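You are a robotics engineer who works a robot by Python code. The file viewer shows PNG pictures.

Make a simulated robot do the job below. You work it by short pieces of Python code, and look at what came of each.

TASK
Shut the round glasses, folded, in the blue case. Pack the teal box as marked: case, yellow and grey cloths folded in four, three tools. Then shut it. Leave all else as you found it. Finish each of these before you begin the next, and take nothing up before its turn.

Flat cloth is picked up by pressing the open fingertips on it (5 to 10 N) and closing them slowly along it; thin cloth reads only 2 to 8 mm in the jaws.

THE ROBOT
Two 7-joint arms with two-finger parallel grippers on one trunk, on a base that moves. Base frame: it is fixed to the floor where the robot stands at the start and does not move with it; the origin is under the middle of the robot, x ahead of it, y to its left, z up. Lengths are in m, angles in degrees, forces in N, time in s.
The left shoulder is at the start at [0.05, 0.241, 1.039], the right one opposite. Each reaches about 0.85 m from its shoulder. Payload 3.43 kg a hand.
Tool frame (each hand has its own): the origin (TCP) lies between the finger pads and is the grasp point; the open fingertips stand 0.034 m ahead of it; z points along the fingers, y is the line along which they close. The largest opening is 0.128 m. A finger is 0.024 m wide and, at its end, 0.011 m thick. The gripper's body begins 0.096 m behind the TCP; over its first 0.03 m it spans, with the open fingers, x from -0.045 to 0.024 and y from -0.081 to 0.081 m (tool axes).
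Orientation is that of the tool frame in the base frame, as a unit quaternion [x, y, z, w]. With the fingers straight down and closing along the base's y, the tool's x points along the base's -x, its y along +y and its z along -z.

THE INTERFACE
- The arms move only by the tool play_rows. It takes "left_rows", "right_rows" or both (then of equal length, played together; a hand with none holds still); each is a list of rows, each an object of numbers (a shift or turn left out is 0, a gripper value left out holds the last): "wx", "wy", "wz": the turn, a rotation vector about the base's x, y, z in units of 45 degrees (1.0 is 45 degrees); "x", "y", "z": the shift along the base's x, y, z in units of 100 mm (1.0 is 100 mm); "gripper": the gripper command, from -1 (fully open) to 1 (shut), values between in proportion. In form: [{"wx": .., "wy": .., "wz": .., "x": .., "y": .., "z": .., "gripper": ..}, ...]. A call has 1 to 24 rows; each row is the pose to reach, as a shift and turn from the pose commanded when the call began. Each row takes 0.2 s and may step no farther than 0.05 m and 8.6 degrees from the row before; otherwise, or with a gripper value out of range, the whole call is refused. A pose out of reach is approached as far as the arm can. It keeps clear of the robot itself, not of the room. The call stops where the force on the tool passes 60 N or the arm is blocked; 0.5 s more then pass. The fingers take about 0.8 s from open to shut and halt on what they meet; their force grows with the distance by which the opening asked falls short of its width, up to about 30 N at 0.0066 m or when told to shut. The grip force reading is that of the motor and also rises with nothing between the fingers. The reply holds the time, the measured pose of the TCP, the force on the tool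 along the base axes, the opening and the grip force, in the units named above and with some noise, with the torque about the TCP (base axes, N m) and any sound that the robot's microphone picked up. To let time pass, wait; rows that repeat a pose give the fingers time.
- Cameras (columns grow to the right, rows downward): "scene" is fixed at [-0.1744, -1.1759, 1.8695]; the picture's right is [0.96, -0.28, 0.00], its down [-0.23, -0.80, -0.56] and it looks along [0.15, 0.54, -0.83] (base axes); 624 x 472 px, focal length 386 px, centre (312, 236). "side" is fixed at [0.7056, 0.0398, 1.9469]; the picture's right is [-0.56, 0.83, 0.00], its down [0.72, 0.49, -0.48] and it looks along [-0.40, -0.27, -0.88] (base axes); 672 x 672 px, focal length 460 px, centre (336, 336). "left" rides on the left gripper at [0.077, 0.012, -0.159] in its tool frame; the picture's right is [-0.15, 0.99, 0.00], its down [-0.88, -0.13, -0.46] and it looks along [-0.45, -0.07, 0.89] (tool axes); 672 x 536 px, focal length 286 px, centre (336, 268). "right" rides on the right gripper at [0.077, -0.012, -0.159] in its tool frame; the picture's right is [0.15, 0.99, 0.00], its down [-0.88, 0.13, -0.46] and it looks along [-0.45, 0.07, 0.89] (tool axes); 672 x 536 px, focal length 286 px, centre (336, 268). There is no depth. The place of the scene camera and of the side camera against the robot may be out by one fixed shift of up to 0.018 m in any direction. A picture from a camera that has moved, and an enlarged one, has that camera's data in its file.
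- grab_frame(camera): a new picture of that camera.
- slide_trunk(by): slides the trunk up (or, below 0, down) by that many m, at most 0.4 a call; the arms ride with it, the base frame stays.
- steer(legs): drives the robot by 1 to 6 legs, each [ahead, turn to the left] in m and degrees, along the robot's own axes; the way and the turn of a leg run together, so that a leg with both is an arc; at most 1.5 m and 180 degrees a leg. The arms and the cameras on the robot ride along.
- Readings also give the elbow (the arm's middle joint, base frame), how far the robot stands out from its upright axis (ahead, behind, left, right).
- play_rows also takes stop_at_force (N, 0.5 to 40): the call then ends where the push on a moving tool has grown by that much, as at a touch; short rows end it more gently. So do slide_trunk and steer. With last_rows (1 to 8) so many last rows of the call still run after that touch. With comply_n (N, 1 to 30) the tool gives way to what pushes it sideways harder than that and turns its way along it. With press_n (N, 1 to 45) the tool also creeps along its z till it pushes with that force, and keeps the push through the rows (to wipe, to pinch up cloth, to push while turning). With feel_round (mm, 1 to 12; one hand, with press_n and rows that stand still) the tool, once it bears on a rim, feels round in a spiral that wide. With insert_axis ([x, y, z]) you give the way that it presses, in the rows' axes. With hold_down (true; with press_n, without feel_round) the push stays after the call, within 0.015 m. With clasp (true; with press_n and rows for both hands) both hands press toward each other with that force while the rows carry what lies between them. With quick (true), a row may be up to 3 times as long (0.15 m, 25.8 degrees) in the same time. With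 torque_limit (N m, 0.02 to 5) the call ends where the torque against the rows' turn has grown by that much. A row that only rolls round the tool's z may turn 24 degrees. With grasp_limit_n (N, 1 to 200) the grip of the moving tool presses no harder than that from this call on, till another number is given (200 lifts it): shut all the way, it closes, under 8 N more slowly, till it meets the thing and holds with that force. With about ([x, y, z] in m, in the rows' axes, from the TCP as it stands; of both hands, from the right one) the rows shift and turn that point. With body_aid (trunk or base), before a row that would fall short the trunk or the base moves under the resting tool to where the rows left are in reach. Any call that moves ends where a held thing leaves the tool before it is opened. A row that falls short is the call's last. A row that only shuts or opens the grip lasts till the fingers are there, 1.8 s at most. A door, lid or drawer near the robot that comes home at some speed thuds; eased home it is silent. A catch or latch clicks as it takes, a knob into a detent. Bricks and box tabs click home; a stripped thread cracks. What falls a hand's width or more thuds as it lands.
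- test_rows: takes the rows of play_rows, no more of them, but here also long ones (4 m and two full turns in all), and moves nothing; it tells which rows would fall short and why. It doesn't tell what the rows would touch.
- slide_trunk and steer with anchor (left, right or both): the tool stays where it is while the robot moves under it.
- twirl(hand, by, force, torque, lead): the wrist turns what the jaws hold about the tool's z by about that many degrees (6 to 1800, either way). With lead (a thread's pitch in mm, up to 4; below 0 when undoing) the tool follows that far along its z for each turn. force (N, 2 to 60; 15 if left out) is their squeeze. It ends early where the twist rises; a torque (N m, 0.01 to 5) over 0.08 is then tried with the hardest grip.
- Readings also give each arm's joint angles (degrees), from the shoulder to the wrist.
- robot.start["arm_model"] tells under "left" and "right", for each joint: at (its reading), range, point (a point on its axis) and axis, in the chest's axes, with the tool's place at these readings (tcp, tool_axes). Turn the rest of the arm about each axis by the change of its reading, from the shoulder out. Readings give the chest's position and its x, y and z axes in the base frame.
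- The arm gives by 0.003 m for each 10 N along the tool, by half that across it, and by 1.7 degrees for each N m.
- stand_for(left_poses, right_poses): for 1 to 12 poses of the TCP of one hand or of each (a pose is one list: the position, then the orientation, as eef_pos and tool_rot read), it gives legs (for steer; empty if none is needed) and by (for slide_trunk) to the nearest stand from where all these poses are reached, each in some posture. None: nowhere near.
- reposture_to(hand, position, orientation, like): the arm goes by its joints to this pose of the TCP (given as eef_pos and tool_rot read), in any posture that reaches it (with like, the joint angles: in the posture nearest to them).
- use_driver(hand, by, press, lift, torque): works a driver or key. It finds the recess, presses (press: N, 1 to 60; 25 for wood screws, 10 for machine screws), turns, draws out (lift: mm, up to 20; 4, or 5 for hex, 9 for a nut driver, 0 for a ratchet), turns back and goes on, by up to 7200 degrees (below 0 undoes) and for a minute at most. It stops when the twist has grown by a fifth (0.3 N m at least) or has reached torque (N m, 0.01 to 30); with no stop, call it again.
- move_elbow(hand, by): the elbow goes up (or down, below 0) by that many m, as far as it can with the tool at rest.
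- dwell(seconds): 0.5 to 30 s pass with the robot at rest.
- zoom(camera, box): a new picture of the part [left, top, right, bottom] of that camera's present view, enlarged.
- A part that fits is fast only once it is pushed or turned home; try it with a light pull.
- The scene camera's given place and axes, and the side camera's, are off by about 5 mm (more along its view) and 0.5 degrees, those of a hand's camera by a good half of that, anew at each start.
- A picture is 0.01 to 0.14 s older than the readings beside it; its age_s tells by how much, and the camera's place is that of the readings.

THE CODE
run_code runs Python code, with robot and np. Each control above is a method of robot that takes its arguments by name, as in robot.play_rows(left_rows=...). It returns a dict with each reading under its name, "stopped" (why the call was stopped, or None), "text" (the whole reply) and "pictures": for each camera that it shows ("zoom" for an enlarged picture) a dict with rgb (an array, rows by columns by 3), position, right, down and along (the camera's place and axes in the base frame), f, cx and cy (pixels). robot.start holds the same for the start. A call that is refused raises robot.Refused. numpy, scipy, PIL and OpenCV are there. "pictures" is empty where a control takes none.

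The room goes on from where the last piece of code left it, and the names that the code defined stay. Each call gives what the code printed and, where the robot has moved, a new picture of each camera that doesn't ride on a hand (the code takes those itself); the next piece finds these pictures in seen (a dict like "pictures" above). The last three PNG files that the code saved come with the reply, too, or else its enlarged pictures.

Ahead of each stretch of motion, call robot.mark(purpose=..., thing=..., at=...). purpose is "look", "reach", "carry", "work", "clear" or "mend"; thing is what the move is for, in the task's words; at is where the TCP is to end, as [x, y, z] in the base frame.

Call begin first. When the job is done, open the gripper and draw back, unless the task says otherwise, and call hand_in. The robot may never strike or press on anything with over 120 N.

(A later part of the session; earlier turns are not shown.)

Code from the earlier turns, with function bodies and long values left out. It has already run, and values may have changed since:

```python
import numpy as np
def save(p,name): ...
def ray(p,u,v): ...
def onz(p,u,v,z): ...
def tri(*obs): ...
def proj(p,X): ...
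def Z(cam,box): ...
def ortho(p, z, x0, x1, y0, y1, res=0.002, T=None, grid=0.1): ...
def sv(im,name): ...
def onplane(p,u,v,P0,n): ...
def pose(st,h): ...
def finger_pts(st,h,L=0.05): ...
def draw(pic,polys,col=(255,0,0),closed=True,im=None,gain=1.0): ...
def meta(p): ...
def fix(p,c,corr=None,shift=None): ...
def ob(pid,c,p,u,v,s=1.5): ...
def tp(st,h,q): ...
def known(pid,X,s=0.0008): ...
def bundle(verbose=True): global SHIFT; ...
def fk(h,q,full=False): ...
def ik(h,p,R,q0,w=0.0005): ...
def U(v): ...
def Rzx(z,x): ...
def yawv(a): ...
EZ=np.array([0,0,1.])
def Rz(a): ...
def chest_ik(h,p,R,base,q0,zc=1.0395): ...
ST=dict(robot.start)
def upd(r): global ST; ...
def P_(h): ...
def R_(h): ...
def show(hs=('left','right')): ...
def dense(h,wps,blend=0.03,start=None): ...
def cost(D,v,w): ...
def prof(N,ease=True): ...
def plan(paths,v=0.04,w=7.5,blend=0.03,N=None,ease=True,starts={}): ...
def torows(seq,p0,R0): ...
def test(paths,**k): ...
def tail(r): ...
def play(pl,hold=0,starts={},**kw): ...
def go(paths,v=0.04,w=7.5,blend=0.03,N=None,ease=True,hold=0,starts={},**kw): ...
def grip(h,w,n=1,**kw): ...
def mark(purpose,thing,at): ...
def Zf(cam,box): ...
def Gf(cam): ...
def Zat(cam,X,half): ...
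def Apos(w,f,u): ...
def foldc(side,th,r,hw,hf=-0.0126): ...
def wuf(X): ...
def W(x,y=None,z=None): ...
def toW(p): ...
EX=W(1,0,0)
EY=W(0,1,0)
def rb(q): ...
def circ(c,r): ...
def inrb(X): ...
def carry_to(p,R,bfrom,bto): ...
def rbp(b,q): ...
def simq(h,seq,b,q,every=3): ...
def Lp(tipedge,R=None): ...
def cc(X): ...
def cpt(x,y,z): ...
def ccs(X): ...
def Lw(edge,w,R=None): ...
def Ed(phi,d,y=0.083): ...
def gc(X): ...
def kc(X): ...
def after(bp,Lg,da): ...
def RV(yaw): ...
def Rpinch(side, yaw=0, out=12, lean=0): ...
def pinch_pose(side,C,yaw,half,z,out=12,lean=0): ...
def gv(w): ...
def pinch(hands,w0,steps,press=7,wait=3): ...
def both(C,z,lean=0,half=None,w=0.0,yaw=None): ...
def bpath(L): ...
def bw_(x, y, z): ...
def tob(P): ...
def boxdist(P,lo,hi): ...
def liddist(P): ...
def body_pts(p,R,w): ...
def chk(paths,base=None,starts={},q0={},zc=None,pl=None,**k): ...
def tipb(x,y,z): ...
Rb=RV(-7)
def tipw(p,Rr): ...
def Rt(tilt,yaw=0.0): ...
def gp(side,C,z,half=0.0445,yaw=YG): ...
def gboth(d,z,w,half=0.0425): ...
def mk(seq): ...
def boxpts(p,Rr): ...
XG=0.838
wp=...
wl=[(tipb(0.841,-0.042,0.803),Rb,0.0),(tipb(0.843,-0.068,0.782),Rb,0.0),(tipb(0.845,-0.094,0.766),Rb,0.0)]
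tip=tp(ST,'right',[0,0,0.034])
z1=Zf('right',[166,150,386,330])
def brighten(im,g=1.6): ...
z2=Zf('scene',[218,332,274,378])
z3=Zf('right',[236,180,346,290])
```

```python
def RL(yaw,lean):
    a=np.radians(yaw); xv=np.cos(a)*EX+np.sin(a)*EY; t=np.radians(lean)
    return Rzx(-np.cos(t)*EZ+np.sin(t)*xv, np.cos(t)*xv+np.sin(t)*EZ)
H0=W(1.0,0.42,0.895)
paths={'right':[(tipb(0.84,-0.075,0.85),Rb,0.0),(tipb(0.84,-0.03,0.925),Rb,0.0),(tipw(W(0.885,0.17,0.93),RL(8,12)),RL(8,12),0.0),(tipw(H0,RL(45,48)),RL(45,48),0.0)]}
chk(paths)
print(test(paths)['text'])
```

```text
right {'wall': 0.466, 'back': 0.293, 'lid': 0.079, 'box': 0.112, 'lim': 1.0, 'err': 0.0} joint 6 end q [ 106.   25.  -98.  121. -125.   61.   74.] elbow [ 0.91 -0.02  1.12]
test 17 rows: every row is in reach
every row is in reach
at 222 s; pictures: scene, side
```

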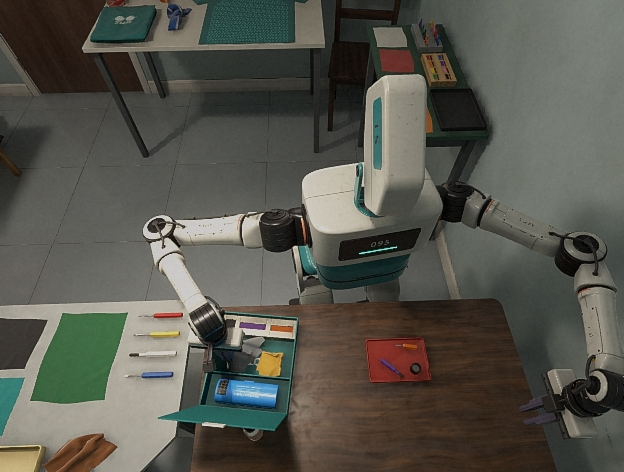

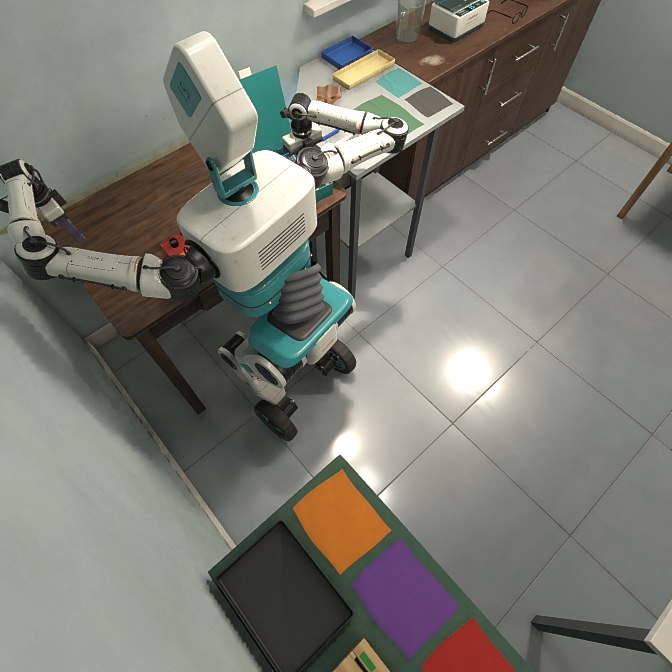

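```python
paths={'right':[(tipb(0.838,-0.068,0.85),Rb,0.0),(tipb(0.838,-0.03,0.905),Rb,0.0),(tipb(0.845,0.065,0.935),RL(-4,0),0.0),(tipw(W(0.895,0.20,0.935),RL(12,16)),RL(12,16),0.0),(tipw(H0,RL(45,48)),RL(45,48),0.0)]}
chk(paths)
mark('mend','grey cloth',paths['right'][-1][0])
r=go(paths,v=0.03,w=6,blend=0.025)
show(['right'])
tip=tp(ST,'right',[0,0,0.034]); print(np.round(toW(tip),4))
z1=Zf('right',[226,150,446,330]); sv(brighten(z1['rgb']),'a.png')
uv=np.ravel(proj(Gf('scene'),tip-0.05*EZ))
z2=Zf('scene',[int(uv[0]-45),int(uv[1]-35),int(uv[0]+45),int(uv[1]+35)]); sv(brighten(z2['rgb']),'b.png')
uv=np.ravel(proj(Gf('side'),tip-0.05*EZ))
z3=Zf('side',[int(uv[0]-45),int(uv[1]-45),int(uv[0]+45),int(uv[1]+45)]); sv(brighten(z3['rgb']),'c.png')
```

```text
right {'wall': 0.466, 'back': 0.293, 'lid': 0.079, 'box': 0.111, 'lim': 2.734, 'err': 0.0} joint 6 end q [ 107.   25. -100.  121. -124.   60.   75.] elbow [ 0.91 -0.02  1.12]
>> None ["right joints allow a turn about the tool's z of: [150.0, -330.0]", 'stops so far: 2']
t 227.0 stopped None base [0.1461, -0.5774, -94.7] chest z 1.0412
right [0.1528, -1.0502, 0.9176] z [ 0.381 -0.638 -0.669] x [ 0.341 -0.576  0.743] w 0.0019 gf 29.9 F [2.4, -0.7, 1.9] q [108.2, 25.3, -100.9, 121.4, -124.6, 59.1, 76.1]
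[0.9999 0.4202 0.8948]
at 229 s; pictures: scene, side, a.png, b.png, c.png
```

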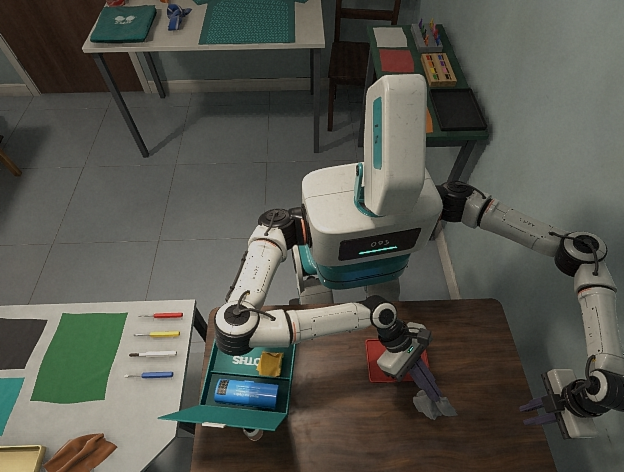

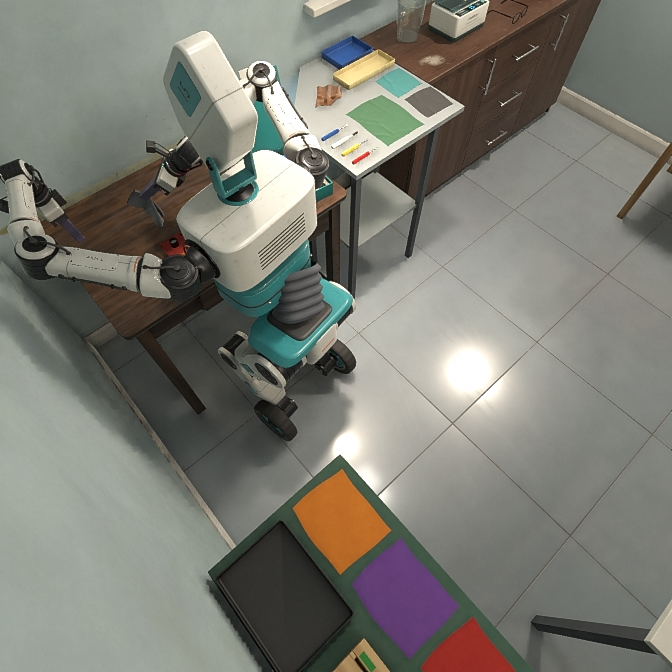

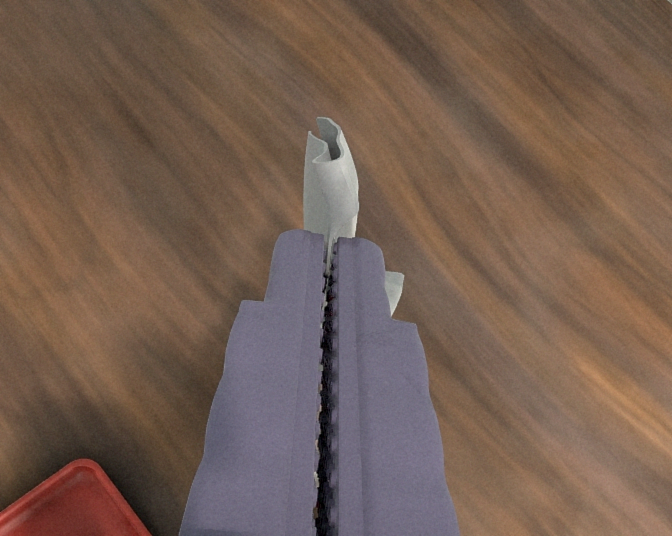

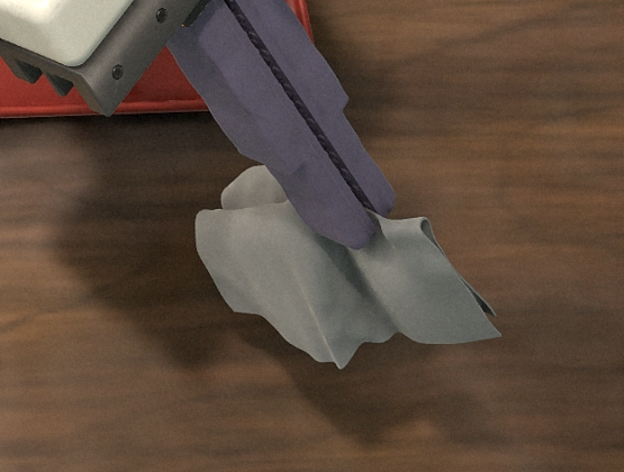

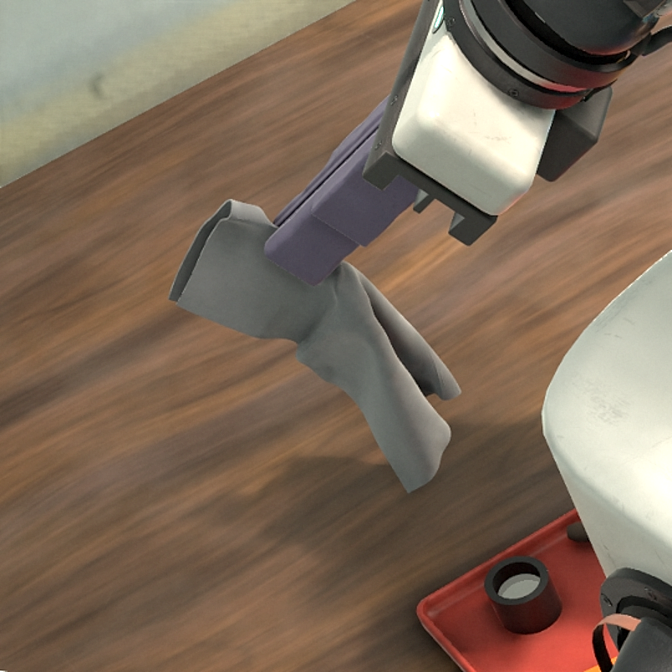

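```python
pl_=Gf('left'); sv(brighten(pl_['rgb'],1.3),'a.png')
Rr=R_('right')
def t3(*obs):
    X,e=tri(*obs); return np.round(toW(X),4),np.round(Rr.inv().apply(X-tip),4),np.round(e,4)
print('U corner',t3((z2,496,315),(z3,170,298)),t3((z2,500,336),(z3,170,298)))
print('ridge end',t3((z2,424,218),(z3,228,201),(z1,325,165)))
print('lobe-',t3((z2,197,212),(z3,460,397)))
print('lobe+',t3((z2,222,200),(z3,450,435)),t3((z2,245,170),(z3,450,435)))
print('corner-',t3((z2,340,368),(z1,404,274)))
print(np.ravel(proj(pl_,tip-0.06*EZ)))
# rays for the + corner
for zz in (0.78,0.79,0.80,0.81,0.82): 
    X=onz(z3,410,492,zz); print(zz,np.round(toW(X),3),np.round(np.linalg.norm(X-tip),3),np.round(np.ravel(proj(z2,X))))
```

```text
U corner (array([1.0316, 0.4686, 0.8769]), array([ 0.0246, -0.0121,  0.0541]), array([0.001, 0.001])) (array([1.0373, 0.4687, 0.8727]), array([ 0.0242, -0.0081,  0.0599]), array([0.0001, 0.0001]))
ridge end (array([1.0075, 0.4337, 0.9243]), array([ 0.0319, -0.0043, -0.0086]), array([0.0005, 0.0015, 0.0019]))
lobe- (array([0.9799, 0.3885, 0.8028]), array([-0.0928,  0.0086,  0.0345]), array([0.0002, 0.0002]))
lobe+ (array([0.9739, 0.4013, 0.7927]), array([-0.0972, -0.0047,  0.0448]), array([0.0004, 0.0004])) (array([0.9645, 0.4065, 0.8034]), array([-0.0912, -0.015 ,  0.0354]), array([0.0033, 0.0033]))
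corner- (array([1.0411, 0.4215, 0.8412]), array([-0.0196,  0.0282,  0.0583]), array([0.001, 0.001]))
[327.9304 406.7265]
0.78 [0.969 0.429 0.78 ] 0.119 [282. 192.]
0.79 [0.959 0.431 0.79 ] 0.113 [288. 158.]
0.8 [0.949 0.433 0.8  ] 0.108 [295. 125.]
0.81 [0.939 0.435 0.81 ] 0.106 [302.  91.]
0.82 [0.929 0.438 0.82 ] 0.105 [309.  57.]
at 229 s; pictures: a.png
```

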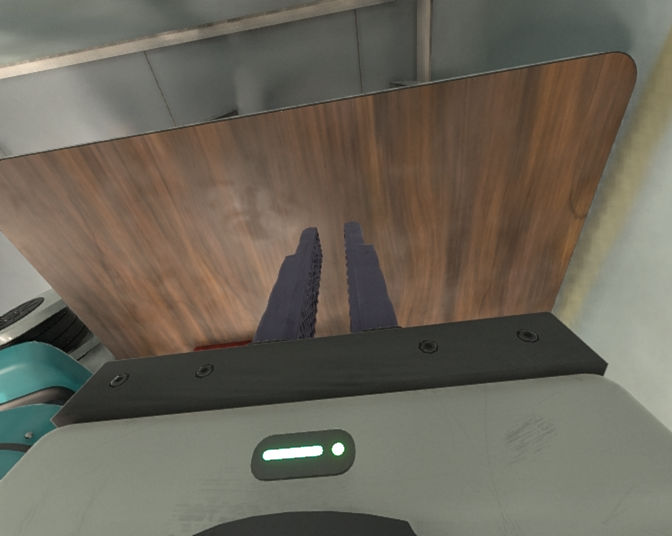

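```python
for H,yw,ln in [(W(1.04,0.46,0.89),45,85),(W(1.03,0.45,0.89),55,85),(W(1.05,0.44,0.89),45,80)]:
    paths={'right':[(tipw(H,RL(yw,ln)),RL(yw,ln),0.0)]}
    chk(paths)
print(np.round(toW(tp(ST,'left',[0,0,0.034])),3))
```

```text
right {'wall': 0.448, 'back': 0.275, 'lid': 0.081, 'box': -0.054, 'lim': 1.0, 'err': 0.002} joint 2 end q [  -0.  -22.  -22.  118. -163.   46.  -34.] elbow [0.61 0.18 0.76]
right {'wall': 0.465, 'back': 0.269, 'lid': 0.08, 'box': -0.06, 'lim': 1.0, 'err': 0.0} joint 5 end q [  22.   16.  -41.  120. -163.   38.   12.] elbow [ 0.75 -0.    0.77]
right {'wall': 0.467, 'back': 0.264, 'lid': 0.076, 'box': -0.003, 'lim': 1.0, 'err': 0.002} joint 2 end q [   4.  -22.  -18.  120. -163.   57.  -32.] elbow [0.63 0.18 0.76]
[1.04  0.645 0.84 ]
at 229 s; pictures: none, as the robot has not moved
```

```python
for H,yw,ln in [(W(1.03,0.50,0.89),90,80),(W(1.05,0.50,0.89),75,80),(W(1.12,0.48,0.89),60,80),(W(1.15,0.42,0.89),45,80),(W(1.15,0.46,0.89),50,75),(W(1.10,0.50,0.89),70,75),(W(1.0,0.50,0.89),100,80),(W(1.17,0.40,0.89),25,75)]:
    paths={'right':[(tipw(H,RL(yw,ln)),RL(yw,ln),0.0)]}
    print(np.round(toW(H),2),yw,ln); chk(paths)
```

```text
[1.03 0.5  0.89] 90 80
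right {'wall': 0.429, 'back': 0.181, 'lid': 0.048, 'box': 0.14, 'lim': 17.826, 'err': 0.0} joint 5 end q [  93.   26. -114.   88. -146.  -23.   55.] elbow [ 0.92 -0.02  1.05]
[1.05 0.5  0.89] 75 80
right {'wall': 0.425, 'back': 0.196, 'lid': 0.062, 'box': 0.109, 'lim': 1.0, 'err': 0.0} joint 5 end q [  78.   31.  -94.   99. -163.    4.   62.] elbow [ 0.9  -0.04  0.98]
[1.12 0.48 0.89] 60 80
right {'wall': 0.438, 'back': 0.164, 'lid': 0.06, 'box': 0.074, 'lim': 1.0, 'err': 0.0} joint 5 end q [  68.   29.  -80.   97. -163.   19.   55.] elbow [ 0.89 -0.04  0.94]
[1.15 0.42 0.89] 45 80
right {'wall': 0.469, 'back': 0.164, 'lid': 0.078, 'box': -0.047, 'lim': 1.0, 'err': 0.0} joint 5 end q [  38.   19.  -43.  104. -163.   40.   24.] elbow [ 0.82 -0.    0.82]
[1.15 0.46 0.89] 50 75
right {'wall': 0.45, 'back': 0.157, 'lid': 0.065, 'box': 0.091, 'lim': 1.0, 'err': 0.0} joint 5 end q [  72.   28.  -81.   98. -163.   32.   60.] elbow [ 0.9  -0.03  0.95]
[1.1  0.5  0.89] 70 75
right {'wall': 0.422, 'back': 0.157, 'lid': 0.058, 'box': 0.144, 'lim': 12.365, 'err': 0.0} joint 5 end q [  87.   27. -101.   92. -152.    5.   60.] elbow [ 0.91 -0.02  1.02]
[1.   0.5  0.89] 100 80
right {'wall': 0.427, 'back': 0.182, 'lid': 0.051, 'box': 0.152, 'lim': 21.27, 'err': 0.0} joint 5 end q [  99.   21. -124.   83. -143.  -37.   55.] elbow [0.92 0.01 1.08]
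[1.17 0.4  0.89] 25 75
right {'wall': 0.462, 'back': 0.156, 'lid': 0.087, 'box': 0.18, 'lim': 1.0, 'err': 0.0} joint 5 end q [ 124.   -3. -146.  104. -163.   55.  146.] elbow [0.87 0.12 1.2 ]
at 229 s; pictures: none, as the robot has not moved
```

```python
for zz in (0.78,0.79,0.80,0.81):
    X=onz(z2,235,312,zz); print(zz,np.round(toW(X),3),np.round(Rr.inv().apply(X-tip),3),np.round(np.linalg.norm(X-W(0.9799,0.3885,0.8028)),3),np.round(np.ravel(proj(z3,X))))
def RP(x,y,z,yw,ln,w=0.0): return (tipw(W(x,y,z),RL(yw,ln)),RL(yw,ln),w)
s1=[RP(1.045,0.395,0.882,86,54),RP(1.05,0.402,0.86,90,54),RP(1.05,0.445,0.822,90,50)]
s2=[RP(1.05,0.485,0.785,90,35),RP(1.05,0.51,0.760,90,20)]
chk({'right':s1[:1]});chk({'right':s1}); chk({'right':s1+s2})
```

```text
0.78 [1.012 0.402 0.78 ] [-0.088  0.021  0.074] 0.042 [412. 409.]
0.79 [1.013 0.4   0.79 ] [-0.081  0.024  0.067] 0.038 [408. 388.]
0.8 [1.015 0.397 0.8  ] [-0.074  0.027  0.059] 0.036 [403. 367.]
0.81 [1.017 0.395 0.81 ] [-0.067  0.03   0.052] 0.038 [399. 346.]
right {'wall': 0.476, 'back': 0.173, 'lid': 0.04, 'box': 0.172, 'lim': 23.393, 'err': 0.0} joint 4 end q [ 89.  40. -88.  97. -66.  41. -31.] elbow [ 0.89 -0.09  1.04]
right {'wall': 0.472, 'back': 0.161, 'lid': 0.032, 'box': 0.15, 'lim': 23.396, 'err': 0.0} joint 4 end q [ 85.  28. -90.  85. -68.  43. -36.] elbow [ 0.91 -0.03  1.01]
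right {'wall': 0.345, 'back': 0.161, 'lid': 0.032, 'box': 0.15, 'lim': 16.288, 'err': 0.0} joint 2 end q [  92.   -7. -101.   50.  -72.   65.  -28.] elbow [0.91 0.16 1.05]
at 229 s; pictures: none, as the robot has not moved
```

```python
s1=[RP(1.022,0.425,0.882,84,50),RP(1.025,0.432,0.858,88,50),RP(1.025,0.472,0.822,90,48)]
s2=[RP(1.025,0.51,0.787,90,35),RP(1.025,0.535,0.760,90,20)]
chk({'right':s1}); chk({'right':s1+s2})
```

```text
right {'wall': 0.444, 'back': 0.186, 'lid': 0.059, 'box': 0.16, 'lim': 23.785, 'err': 0.0} joint 4 end q [ 87.  24. -92.  88. -73.  41. -27.] elbow [ 0.92 -0.01  1.02]
right {'wall': 0.32, 'back': 0.186, 'lid': 0.059, 'box': 0.167, 'lim': 13.213, 'err': 0.0} joint 2 end q [  92.  -10. -101.   51.  -73.   64.  -23.] elbow [0.9  0.17 1.05]
at 229 s; pictures: none, as the robot has not moved
```

```python
mark('mend','grey cloth',s2[-1][0])
r=go({'right':s1},v=0.016,w=6,blend=0.01)
show(['right'])
def look3(X,hs=45):
    global z1,z2,z3
    z1=Zf('right',[186,110,486,350]); sv(brighten(z1['rgb']),'a.png')
    uv=np.ravel(proj(Gf('scene'),X)); v1=min(int(uv[1]+hs*0.78),471)
    z2=Zf('scene',[int(uv[0]-hs),v1-int(hs*1.56),int(uv[0]+hs),v1]); sv(brighten(z2['rgb']),'b.png')
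    uv=np.ravel(proj(Gf('side'),X))
    z3=Zf('side',[int(uv[0]-hs),int(uv[1]-hs),int(uv[0]+hs),int(uv[1]+hs)]); sv(brighten(z3['rgb']),'c.png')
look3(W(1.025,0.46,0.78))
```

```text
>> None ["right joints allow a turn about the tool's z of: [270.0, -140.0]", 'stops so far: 2']
t 231.9 stopped None base [0.1461, -0.5774, -94.7] chest z 1.0405
right [0.1852, -1.1023, 0.8448] z [ 0.721 -0.181 -0.669] x [ 0.65  -0.158  0.744] w 0.0019 gf 30.3 F [1.5, -0.8, 3.5] q [90.0, 24.6, -96.8, 88.2, -69.2, 38.1, -28.3]
at 232 s; pictures: scene, side, a.png, b.png, c.png
```

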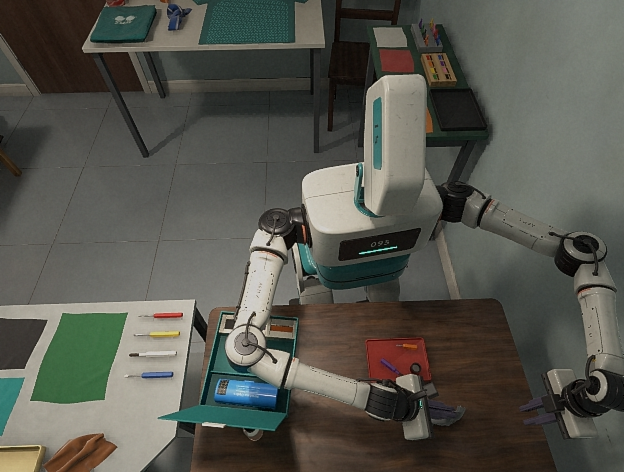

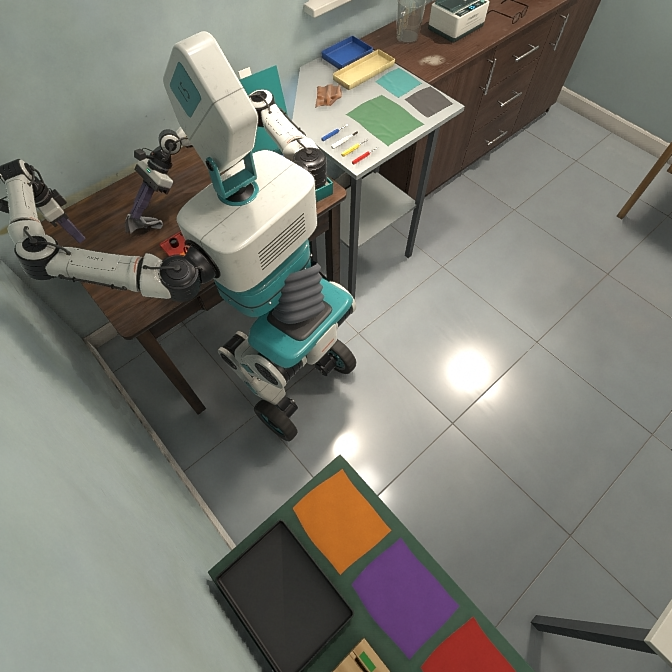

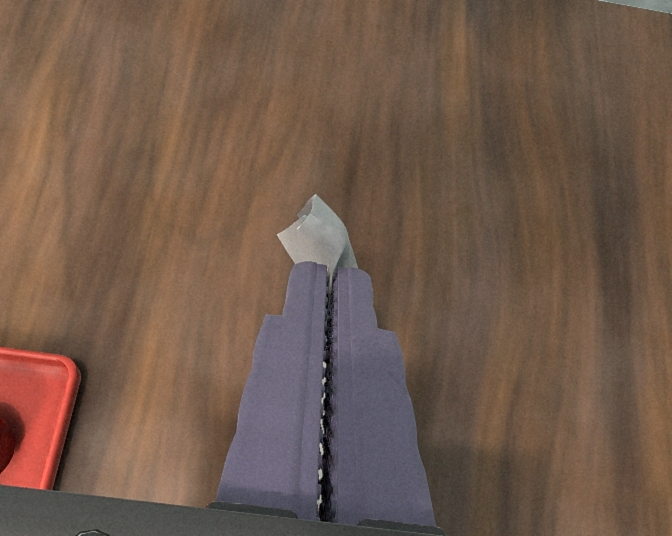

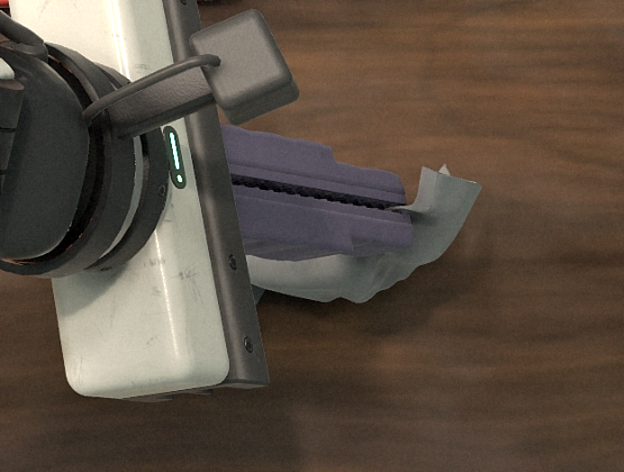

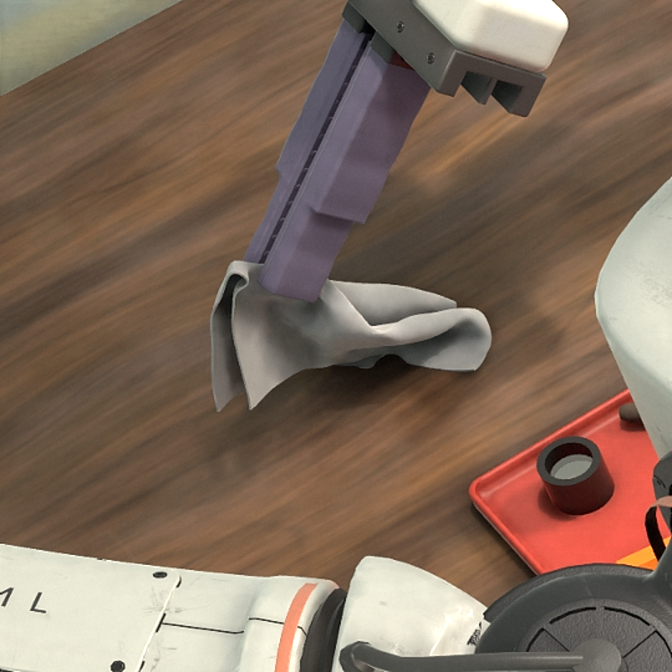

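```python
for x,y,z,yw,ln in [(1.02,0.49,0.89,75,78),(1.0,0.49,0.89,80,80),(1.0,0.50,0.89,90,82),(1.0,0.47,0.89,85,80),(0.995,0.50,0.89,100,82)]:
    print(x,y,z,yw,ln); chk({'right':[RP((x+1.025)/2,(y+0.472)/2,0.865,(yw+90)/2,60),RP(x,y,z,yw,ln)]})
```

```text
1.02 0.49 0.89 75 78
right {'wall': 0.435, 'back': 0.191, 'lid': 0.064, 'box': 0.066, 'lim': 36.173, 'err': 0.0} joint 5 end q [  65.   33.  -78.  107. -128.   17.   18.] elbow [ 0.88 -0.06  0.93]
1.0 0.49 0.89 80 80
right {'wall': 0.437, 'back': 0.193, 'lid': 0.064, 'box': 0.13, 'lim': 34.131, 'err': 0.0} joint 3 end q [  93.   31. -113.  106.  -72.  -12.  -21.] elbow [ 0.91 -0.05  1.05]
1.0 0.5 0.89 90 82
right {'wall': 0.429, 'back': 0.19, 'lid': 0.052, 'box': 0.047, 'lim': 48.643, 'err': 0.0} joint 2 end q [ 61.  29. -72.  95. -57.  24. -58.] elbow [ 0.88 -0.04  0.91]
1.0 0.47 0.89 85 80
right {'wall': 0.447, 'back': 0.191, 'lid': 0.058, 'box': 0.075, 'lim': 40.212, 'err': 0.0} joint 4 end q [ 66.  37. -79. 104. -65.  15. -45.] elbow [ 0.88 -0.08  0.94]
0.995 0.5 0.89 100 82
right {'wall': 0.427, 'back': 0.187, 'lid': 0.038, 'box': 0.042, 'lim': 47.821, 'err': 0.0} joint 2 end q [ 61.  25. -67.  84. -47.  40. -71.] elbow [ 0.88 -0.02  0.91]
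at 232 s; pictures: none, as the robot has not moved
```

```python
for x,y,z,yw,ln in [(1.0,0.50,0.96,80,78),(1.0,0.50,0.96,85,80),(1.0,0.51,0.98,82,82),(1.0,0.51,0.94,80,76),(0.99,0.52,0.99,85,84)]:
    print(x,y,z,yw,ln); chk({'right':[RP((x+1.025)/2,(y+0.472)/2,0.90,(yw+90)/2,55),RP(x,y,z,yw,ln)]})
```

```text
1.0 0.5 0.96 80 78
right {'wall': 0.426, 'back': 0.192, 'lid': 0.069, 'box': 0.148, 'lim': 35.878, 'err': 0.0} joint 4 end q [  84.   33.  -87.  108. -111.   14.   16.] elbow [ 0.9  -0.06  1.01]
1.0 0.5 0.96 85 80
right {'wall': 0.428, 'back': 0.191, 'lid': 0.067, 'box': 0.139, 'lim': 40.378, 'err': 0.0} joint 4 end q [ 82.  33. -86. 104. -70.  12. -27.] elbow [ 0.9  -0.06  1.  ]
1.0 0.51 0.98 82 82
right {'wall': 0.418, 'back': 0.191, 'lid': 0.068, 'box': 0.183, 'lim': 38.381, 'err': 0.0} joint 4 end q [  99.   31. -105.  106.  -76.   -4.   -9.] elbow [ 0.91 -0.04  1.08]
1.0 0.51 0.94 80 76
right {'wall': 0.416, 'back': 0.192, 'lid': 0.069, 'box': 0.142, 'lim': 37.609, 'err': 0.0} joint 4 end q [  83.   31.  -88.  106. -113.   15.   17.] elbow [ 0.91 -0.04  1.01]
0.99 0.52 0.99 85 84
right {'wall': 0.409, 'back': 0.192, 'lid': 0.068, 'box': 0.154, 'lim': 39.988, 'err': 0.0} joint 4 end q [ 85.  31. -88. 104. -74.   7. -20.] elbow [ 0.91 -0.04  1.02]
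at 232 s; pictures: none, as the robot has not moved
```

```python
pth=[RP(1.012,0.478,0.895,88,55),RP(1.0,0.50,0.96,85,79)]
mark('mend','grey cloth',pth[-1][0])
r=go({'right':pth},v=0.025,w=5,blend=0.02)
show(['right']); print(np.round(toW(ST['right_elbow']),3))
tip=tp(ST,'right',[0,0,0.034])
look3(tip-0.04*EZ+0.02*EY)
```

```text
>> None ["right joints allow a turn about the tool's z of: [330.0, -150.0]", 'stops so far: 2']
t 234.4 stopped None base [0.1461, -0.5774, -94.7] chest z 1.0406
right [0.2117, -1.0811, 0.9662] z [ 0.928 -0.317 -0.195] x [ 0.183 -0.069  0.981] w 0.0019 gf 29.8 F [4.7, 1.2, 1.3] q [83.7, 33.6, -87.5, 103.7, -69.1, 12.8, -26.5]
[ 0.903 -0.055  1.012]
at 235 s; pictures: scene, side, a.png, b.png, c.png
```

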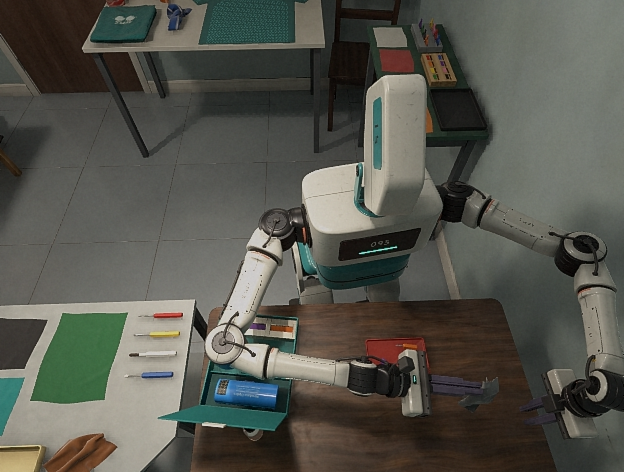

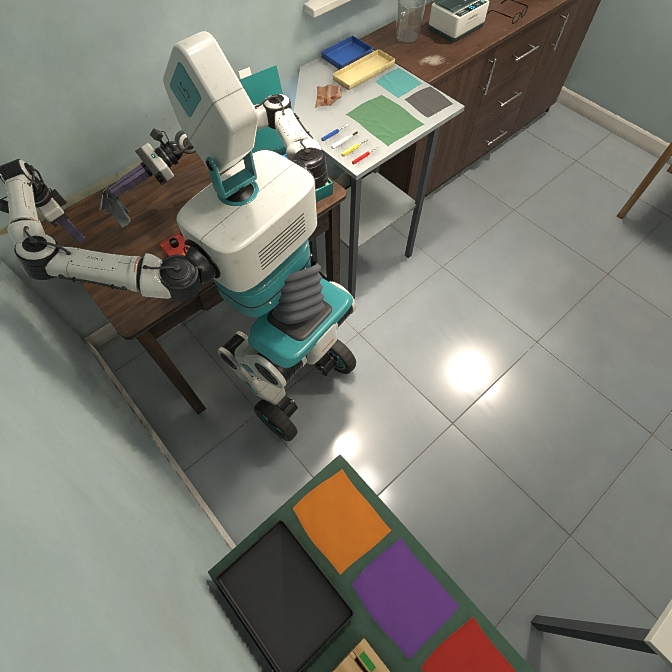

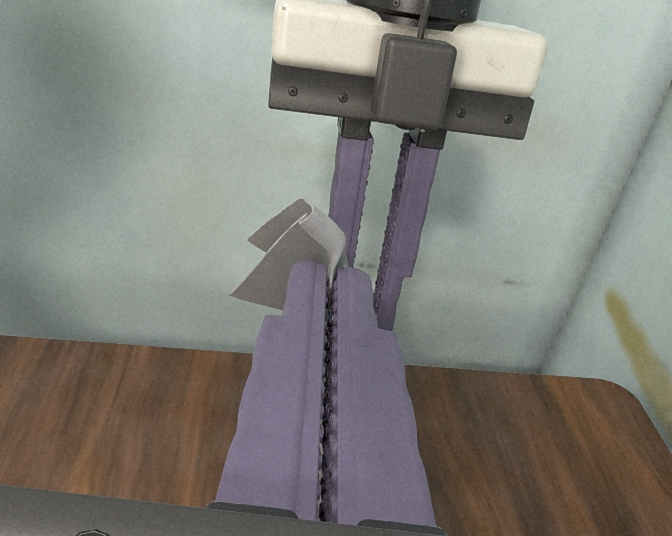

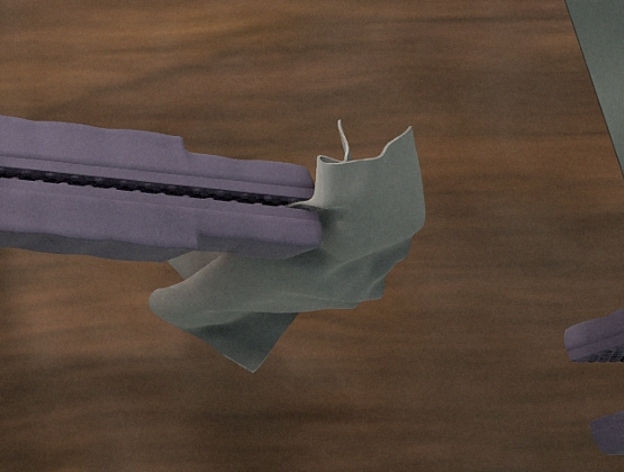

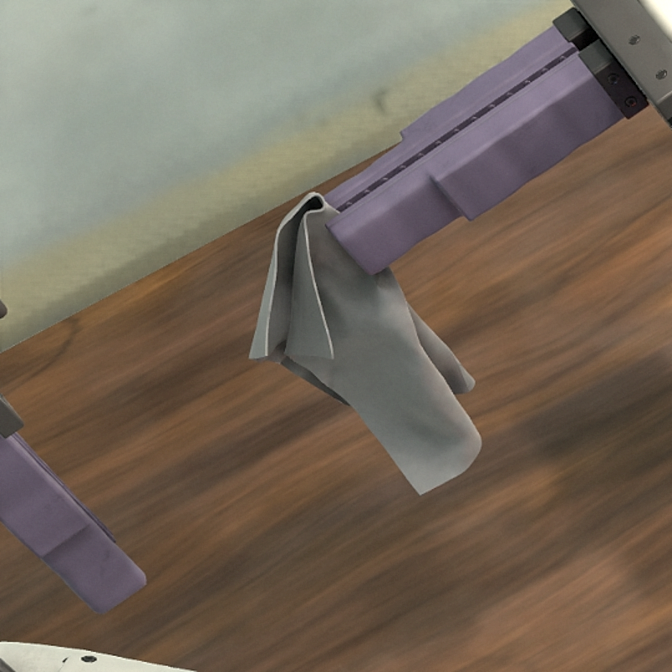

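```python
Rr=R_('right')
print('U+',t3((z1,230,295),(z2,339,120),(z3,333,357)))
print('U-',t3((z1,248,240),(z2,411,125),(z3,250,359)))
print('ridge end',t3((z1,305,205),(z2,318,157),(z3,315,197)))
print('L+',t3((z2,167,260),(z3,422,494)))
print('lobe-',t3((z2,150,297),(z3,474,386)))
def tri_curve(pa,uv,pb,poly):
    # point on ray of pa whose projection in pb is nearest to polyline
    best=None
    for zz in np.arange(0.8,1.02,0.0005):
        X=onz(pa,*uv,zz); q=np.ravel(proj(pb,X))[:2]
        P=np.array(poly,float); d=1e9
        for a,b in zip(P[:-1],P[1:]):
            t=np.clip((q-a)@(b-a)/((b-a)@(b-a)),0,1); d=min(d,np.linalg.norm(a+t*(b-a)-q))
        if best is None or d<best[0]: best=(d,X)
    return np.round(toW(best[1]),4),round(best[0],1)
print('side edge -',tri_curve(z2,(425,220),z3,[(250,359),(283,360),(350,405)]))
print('side edge -',tri_curve(z2,(380,297),z3,[(250,359),(283,360),(350,405),(400,440)]))
print('U edge -',tri_curve(z2,(378,157),z3,[(315,195),(280,232),(265,320),(250,359)]))
pl_=Gf('left'); print(np.ravel(proj(pl_,W(0.99,0.55,0.955))))
```

```text
U+ (array([0.9682, 0.5293, 0.9392]), array([-0.015 , -0.0347,  0.0298]), array([0.0017, 0.0012, 0.0012]))
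U- (array([0.9736, 0.5526, 0.9498]), array([-0.    , -0.0314,  0.0509]), array([0.0015, 0.0032, 0.0044]))
ridge end (array([0.9901, 0.5003, 0.99  ]), array([ 0.0296, -0.0106, -0.0067]), array([0.001 , 0.0022, 0.0016]))
L+ (array([0.9935, 0.5123, 0.8308]), array([-0.1241, -0.0073,  0.0364]), array([0.012, 0.012]))
lobe- (array([1.0076, 0.4805, 0.8608]), array([-0.1005,  0.0093,  0.0006]), array([0.0003, 0.0003]))
side edge - (array([0.9991, 0.5532, 0.932 ]), np.float64(0.1))
side edge - (array([1.0186, 0.5413, 0.9085]), np.float64(0.3))
U edge - (array([0.9897, 0.5198, 0.984 ]), np.float64(0.3))
[273.7861 484.0859]
at 235 s; pictures: none, as the robot has not moved
```

```python
z1=Zf('right',[276,185,356,265]); sv(brighten(z1['rgb'],1.3),'a.png')
z2=Zf('scene',[455,368,515,413]); sv(brighten(z2['rgb'],1.8),'b.png')
uv=np.ravel(proj(Gf('side'),W(0.99,0.52,0.91)))
z3=Zf('side',[int(uv[0]-28),int(uv[1]-28),int(uv[0]+28),int(uv[1]+28)]); sv(brighten(z3['rgb'],1.6),'c.png')
```

```text
at 235 s; pictures: a.png, b.png, c.png
```

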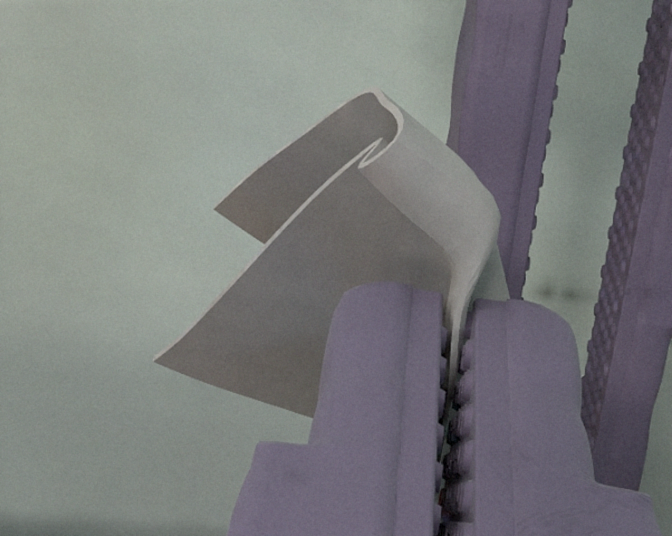

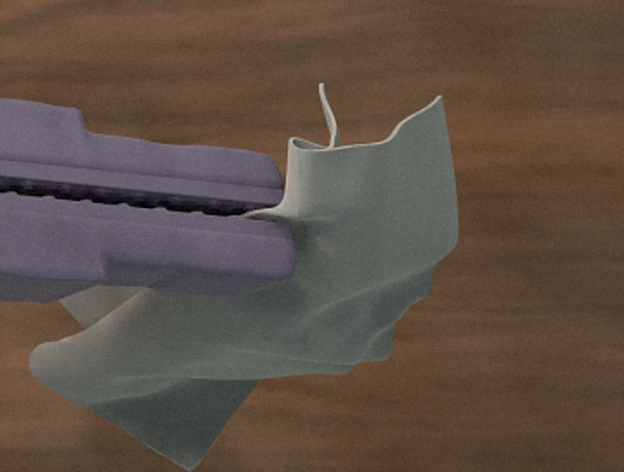

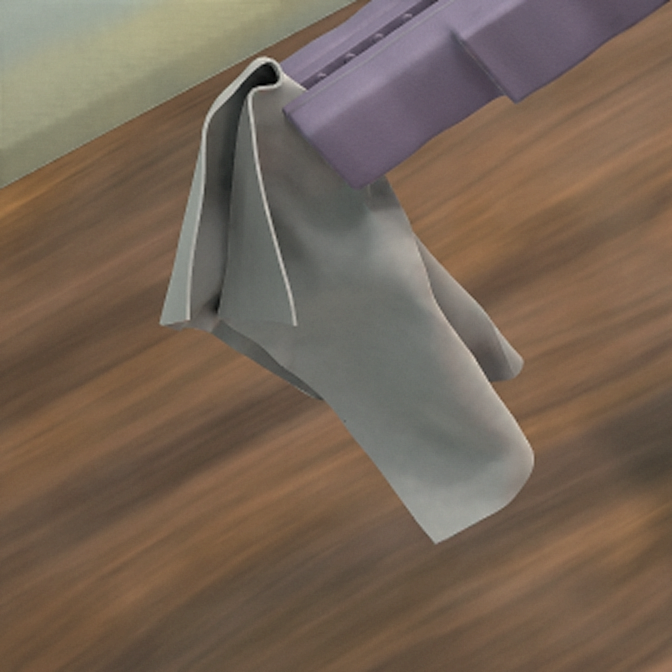

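```python
pth=[RP(0.988,0.465,0.888,80,55),RP(1.02,0.45,0.842,55,40),RP(1.06,0.435,0.797,28,22),RP(1.095,0.42,0.767,12,10)]
chk({'right':pth})
print(test({'right':pth})['text'])
```

```text
right {'wall': 0.386, 'back': 0.132, 'lid': 0.082, 'box': 0.177, 'lim': 17.096, 'err': 0.0} joint 2 end q [  99.   -6. -109.   53.  -79.   74.   55.] elbow [0.91 0.15 1.08]
test 15 rows: every row is in reach
every row is in reach
at 235 s; pictures: scene, side
```

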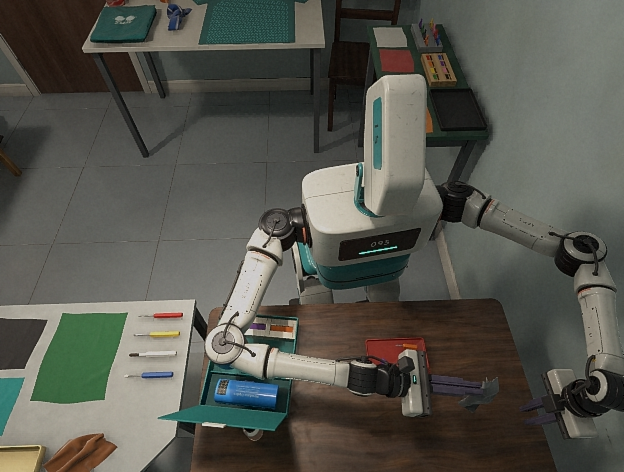

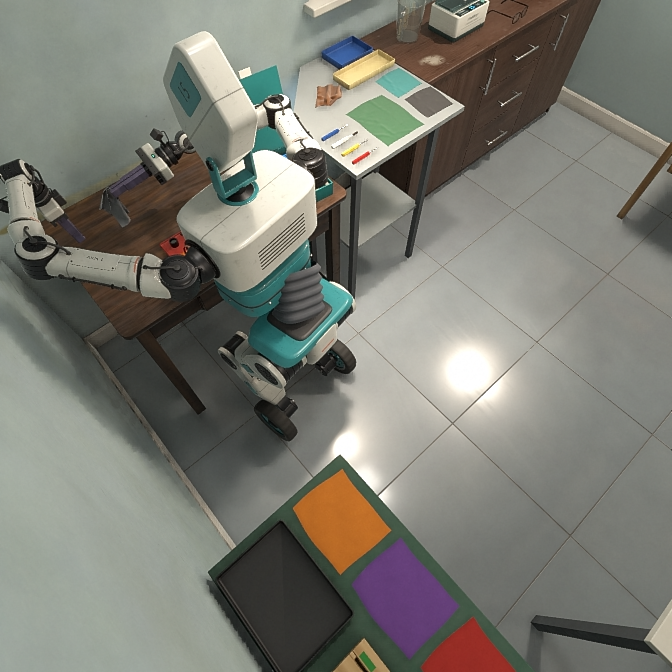

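```python
show(['right'])
assert np.linalg.norm(P_('right')-np.array([0.2117,-1.0811,0.9662]))<0.01
mark('mend','grey cloth',pth[-1][0])
r=go({'right':pth},v=0.022,w=6,blend=0.015)
show(['right']); print(np.round(toW(ST['right_elbow']),3))
tip=tp(ST,'right',[0,0,0.034]); print(np.round(toW(tip),4))
look3(W(1.06,0.45,0.76))
```

```text
t 234.4 stopped None base [0.1461, -0.5774, -94.7] chest z 1.0406
right [0.2117, -1.0811, 0.9662] z [ 0.928 -0.317 -0.195] x [ 0.183 -0.069  0.981] w 0.0019 gf 29.8 F [4.7, 1.2, 1.3] q [83.7, 33.6, -87.5, 103.7, -69.1, 12.8, -26.5]
>> None ["right joints allow a turn about the tool's z of: [120.0, -220.0]", 'stops so far: 2']
t 239.5 stopped None base [0.1461, -0.5774, -94.7] chest z 1.0406
right [0.1435, -1.1578, 0.8008] z [-0.008 -0.177 -0.984] x [-0.029 -0.984  0.177] w 0.0019 gf 29.7 F [0.9, -1.9, -0.4] q [102.7, -6.9, -117.1, 53.9, -70.8, 69.5, 53.7]
[0.901 0.158 1.099]
[1.0946 0.4205 0.7673]
at 239 s; pictures: scene, side, a.png, b.png, c.png
```

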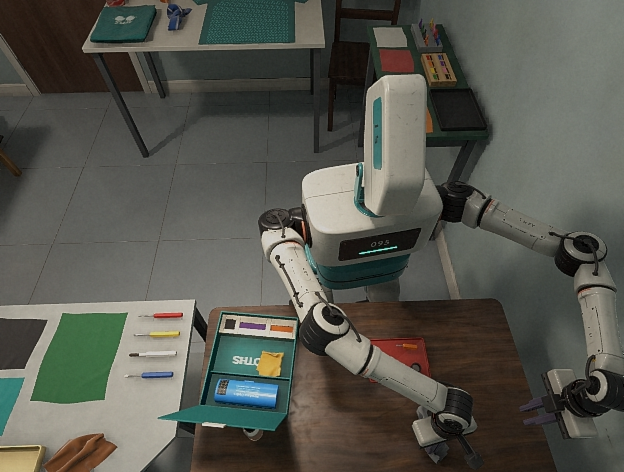

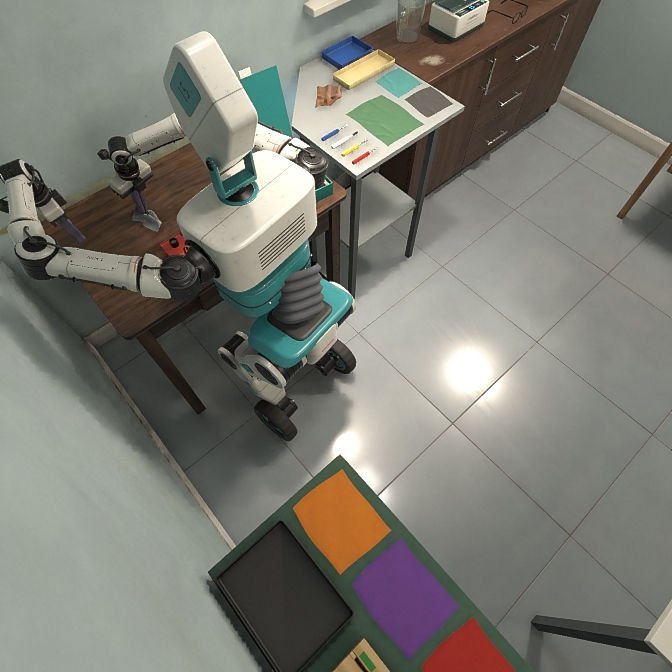

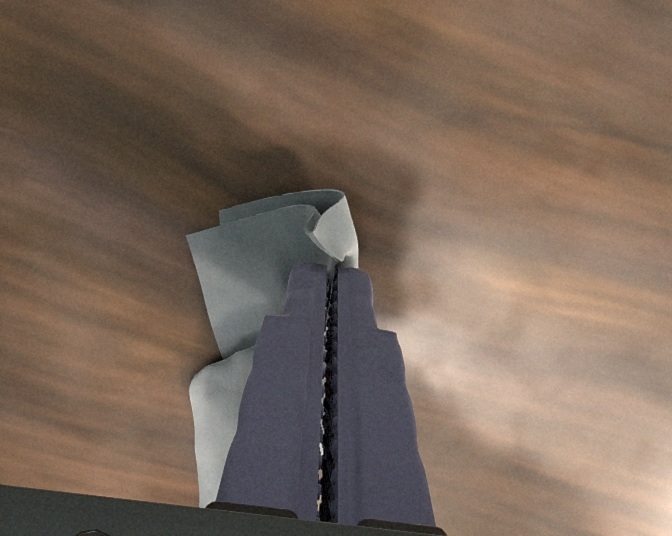

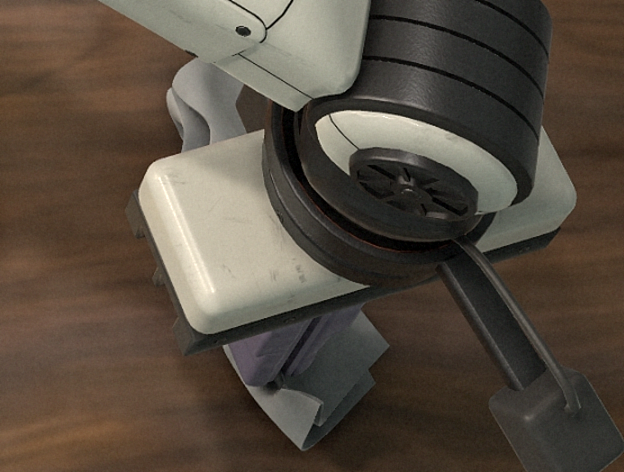

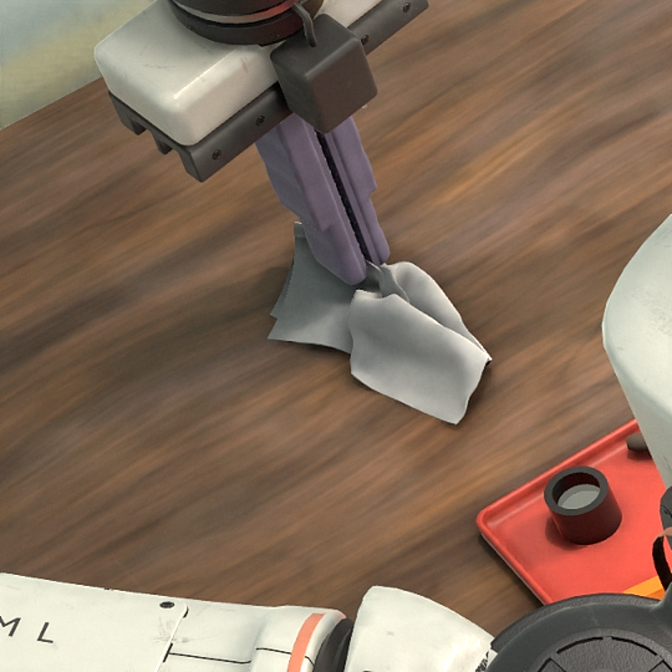

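```python
pe=RP(1.03,0.43,0.835,20,6,0.03)
mark('mend','grey cloth',pe[0])
r=grip('right',0.02,2,grasp_limit_n=200)
r=go({'right':[RP(1.093,0.414,0.795,12,10,0.022),pe]},v=0.025,w=6,blend=0.012)
show(['right'])
look3(W(1.06,0.45,0.76))
z1=Zf('right',[206,90,426,290]); sv(brighten(z1['rgb']),'a.png')
```

```text
>> None ["right joints allow a turn about the tool's z of: [120.0, -220.0]", 'stops so far: 2']
>> None ["right joints allow a turn about the tool's z of: [130.0, -220.0]", 'stops so far: 2']
t 242.1 stopped None base [0.1461, -0.5774, -94.7] chest z 1.0406
right [0.1671, -1.1002, 0.8689] z [ 0.018 -0.105 -0.994] x [ 0.101 -0.989  0.106] w 0.0298 gf 0.0 F [1.3, -1.2, -0.3] q [110.8, -4.1, -110.7, 64.3, -66.0, 76.5, 52.6]
at 242 s; pictures: scene, side, b.png, c.png, a.png
```

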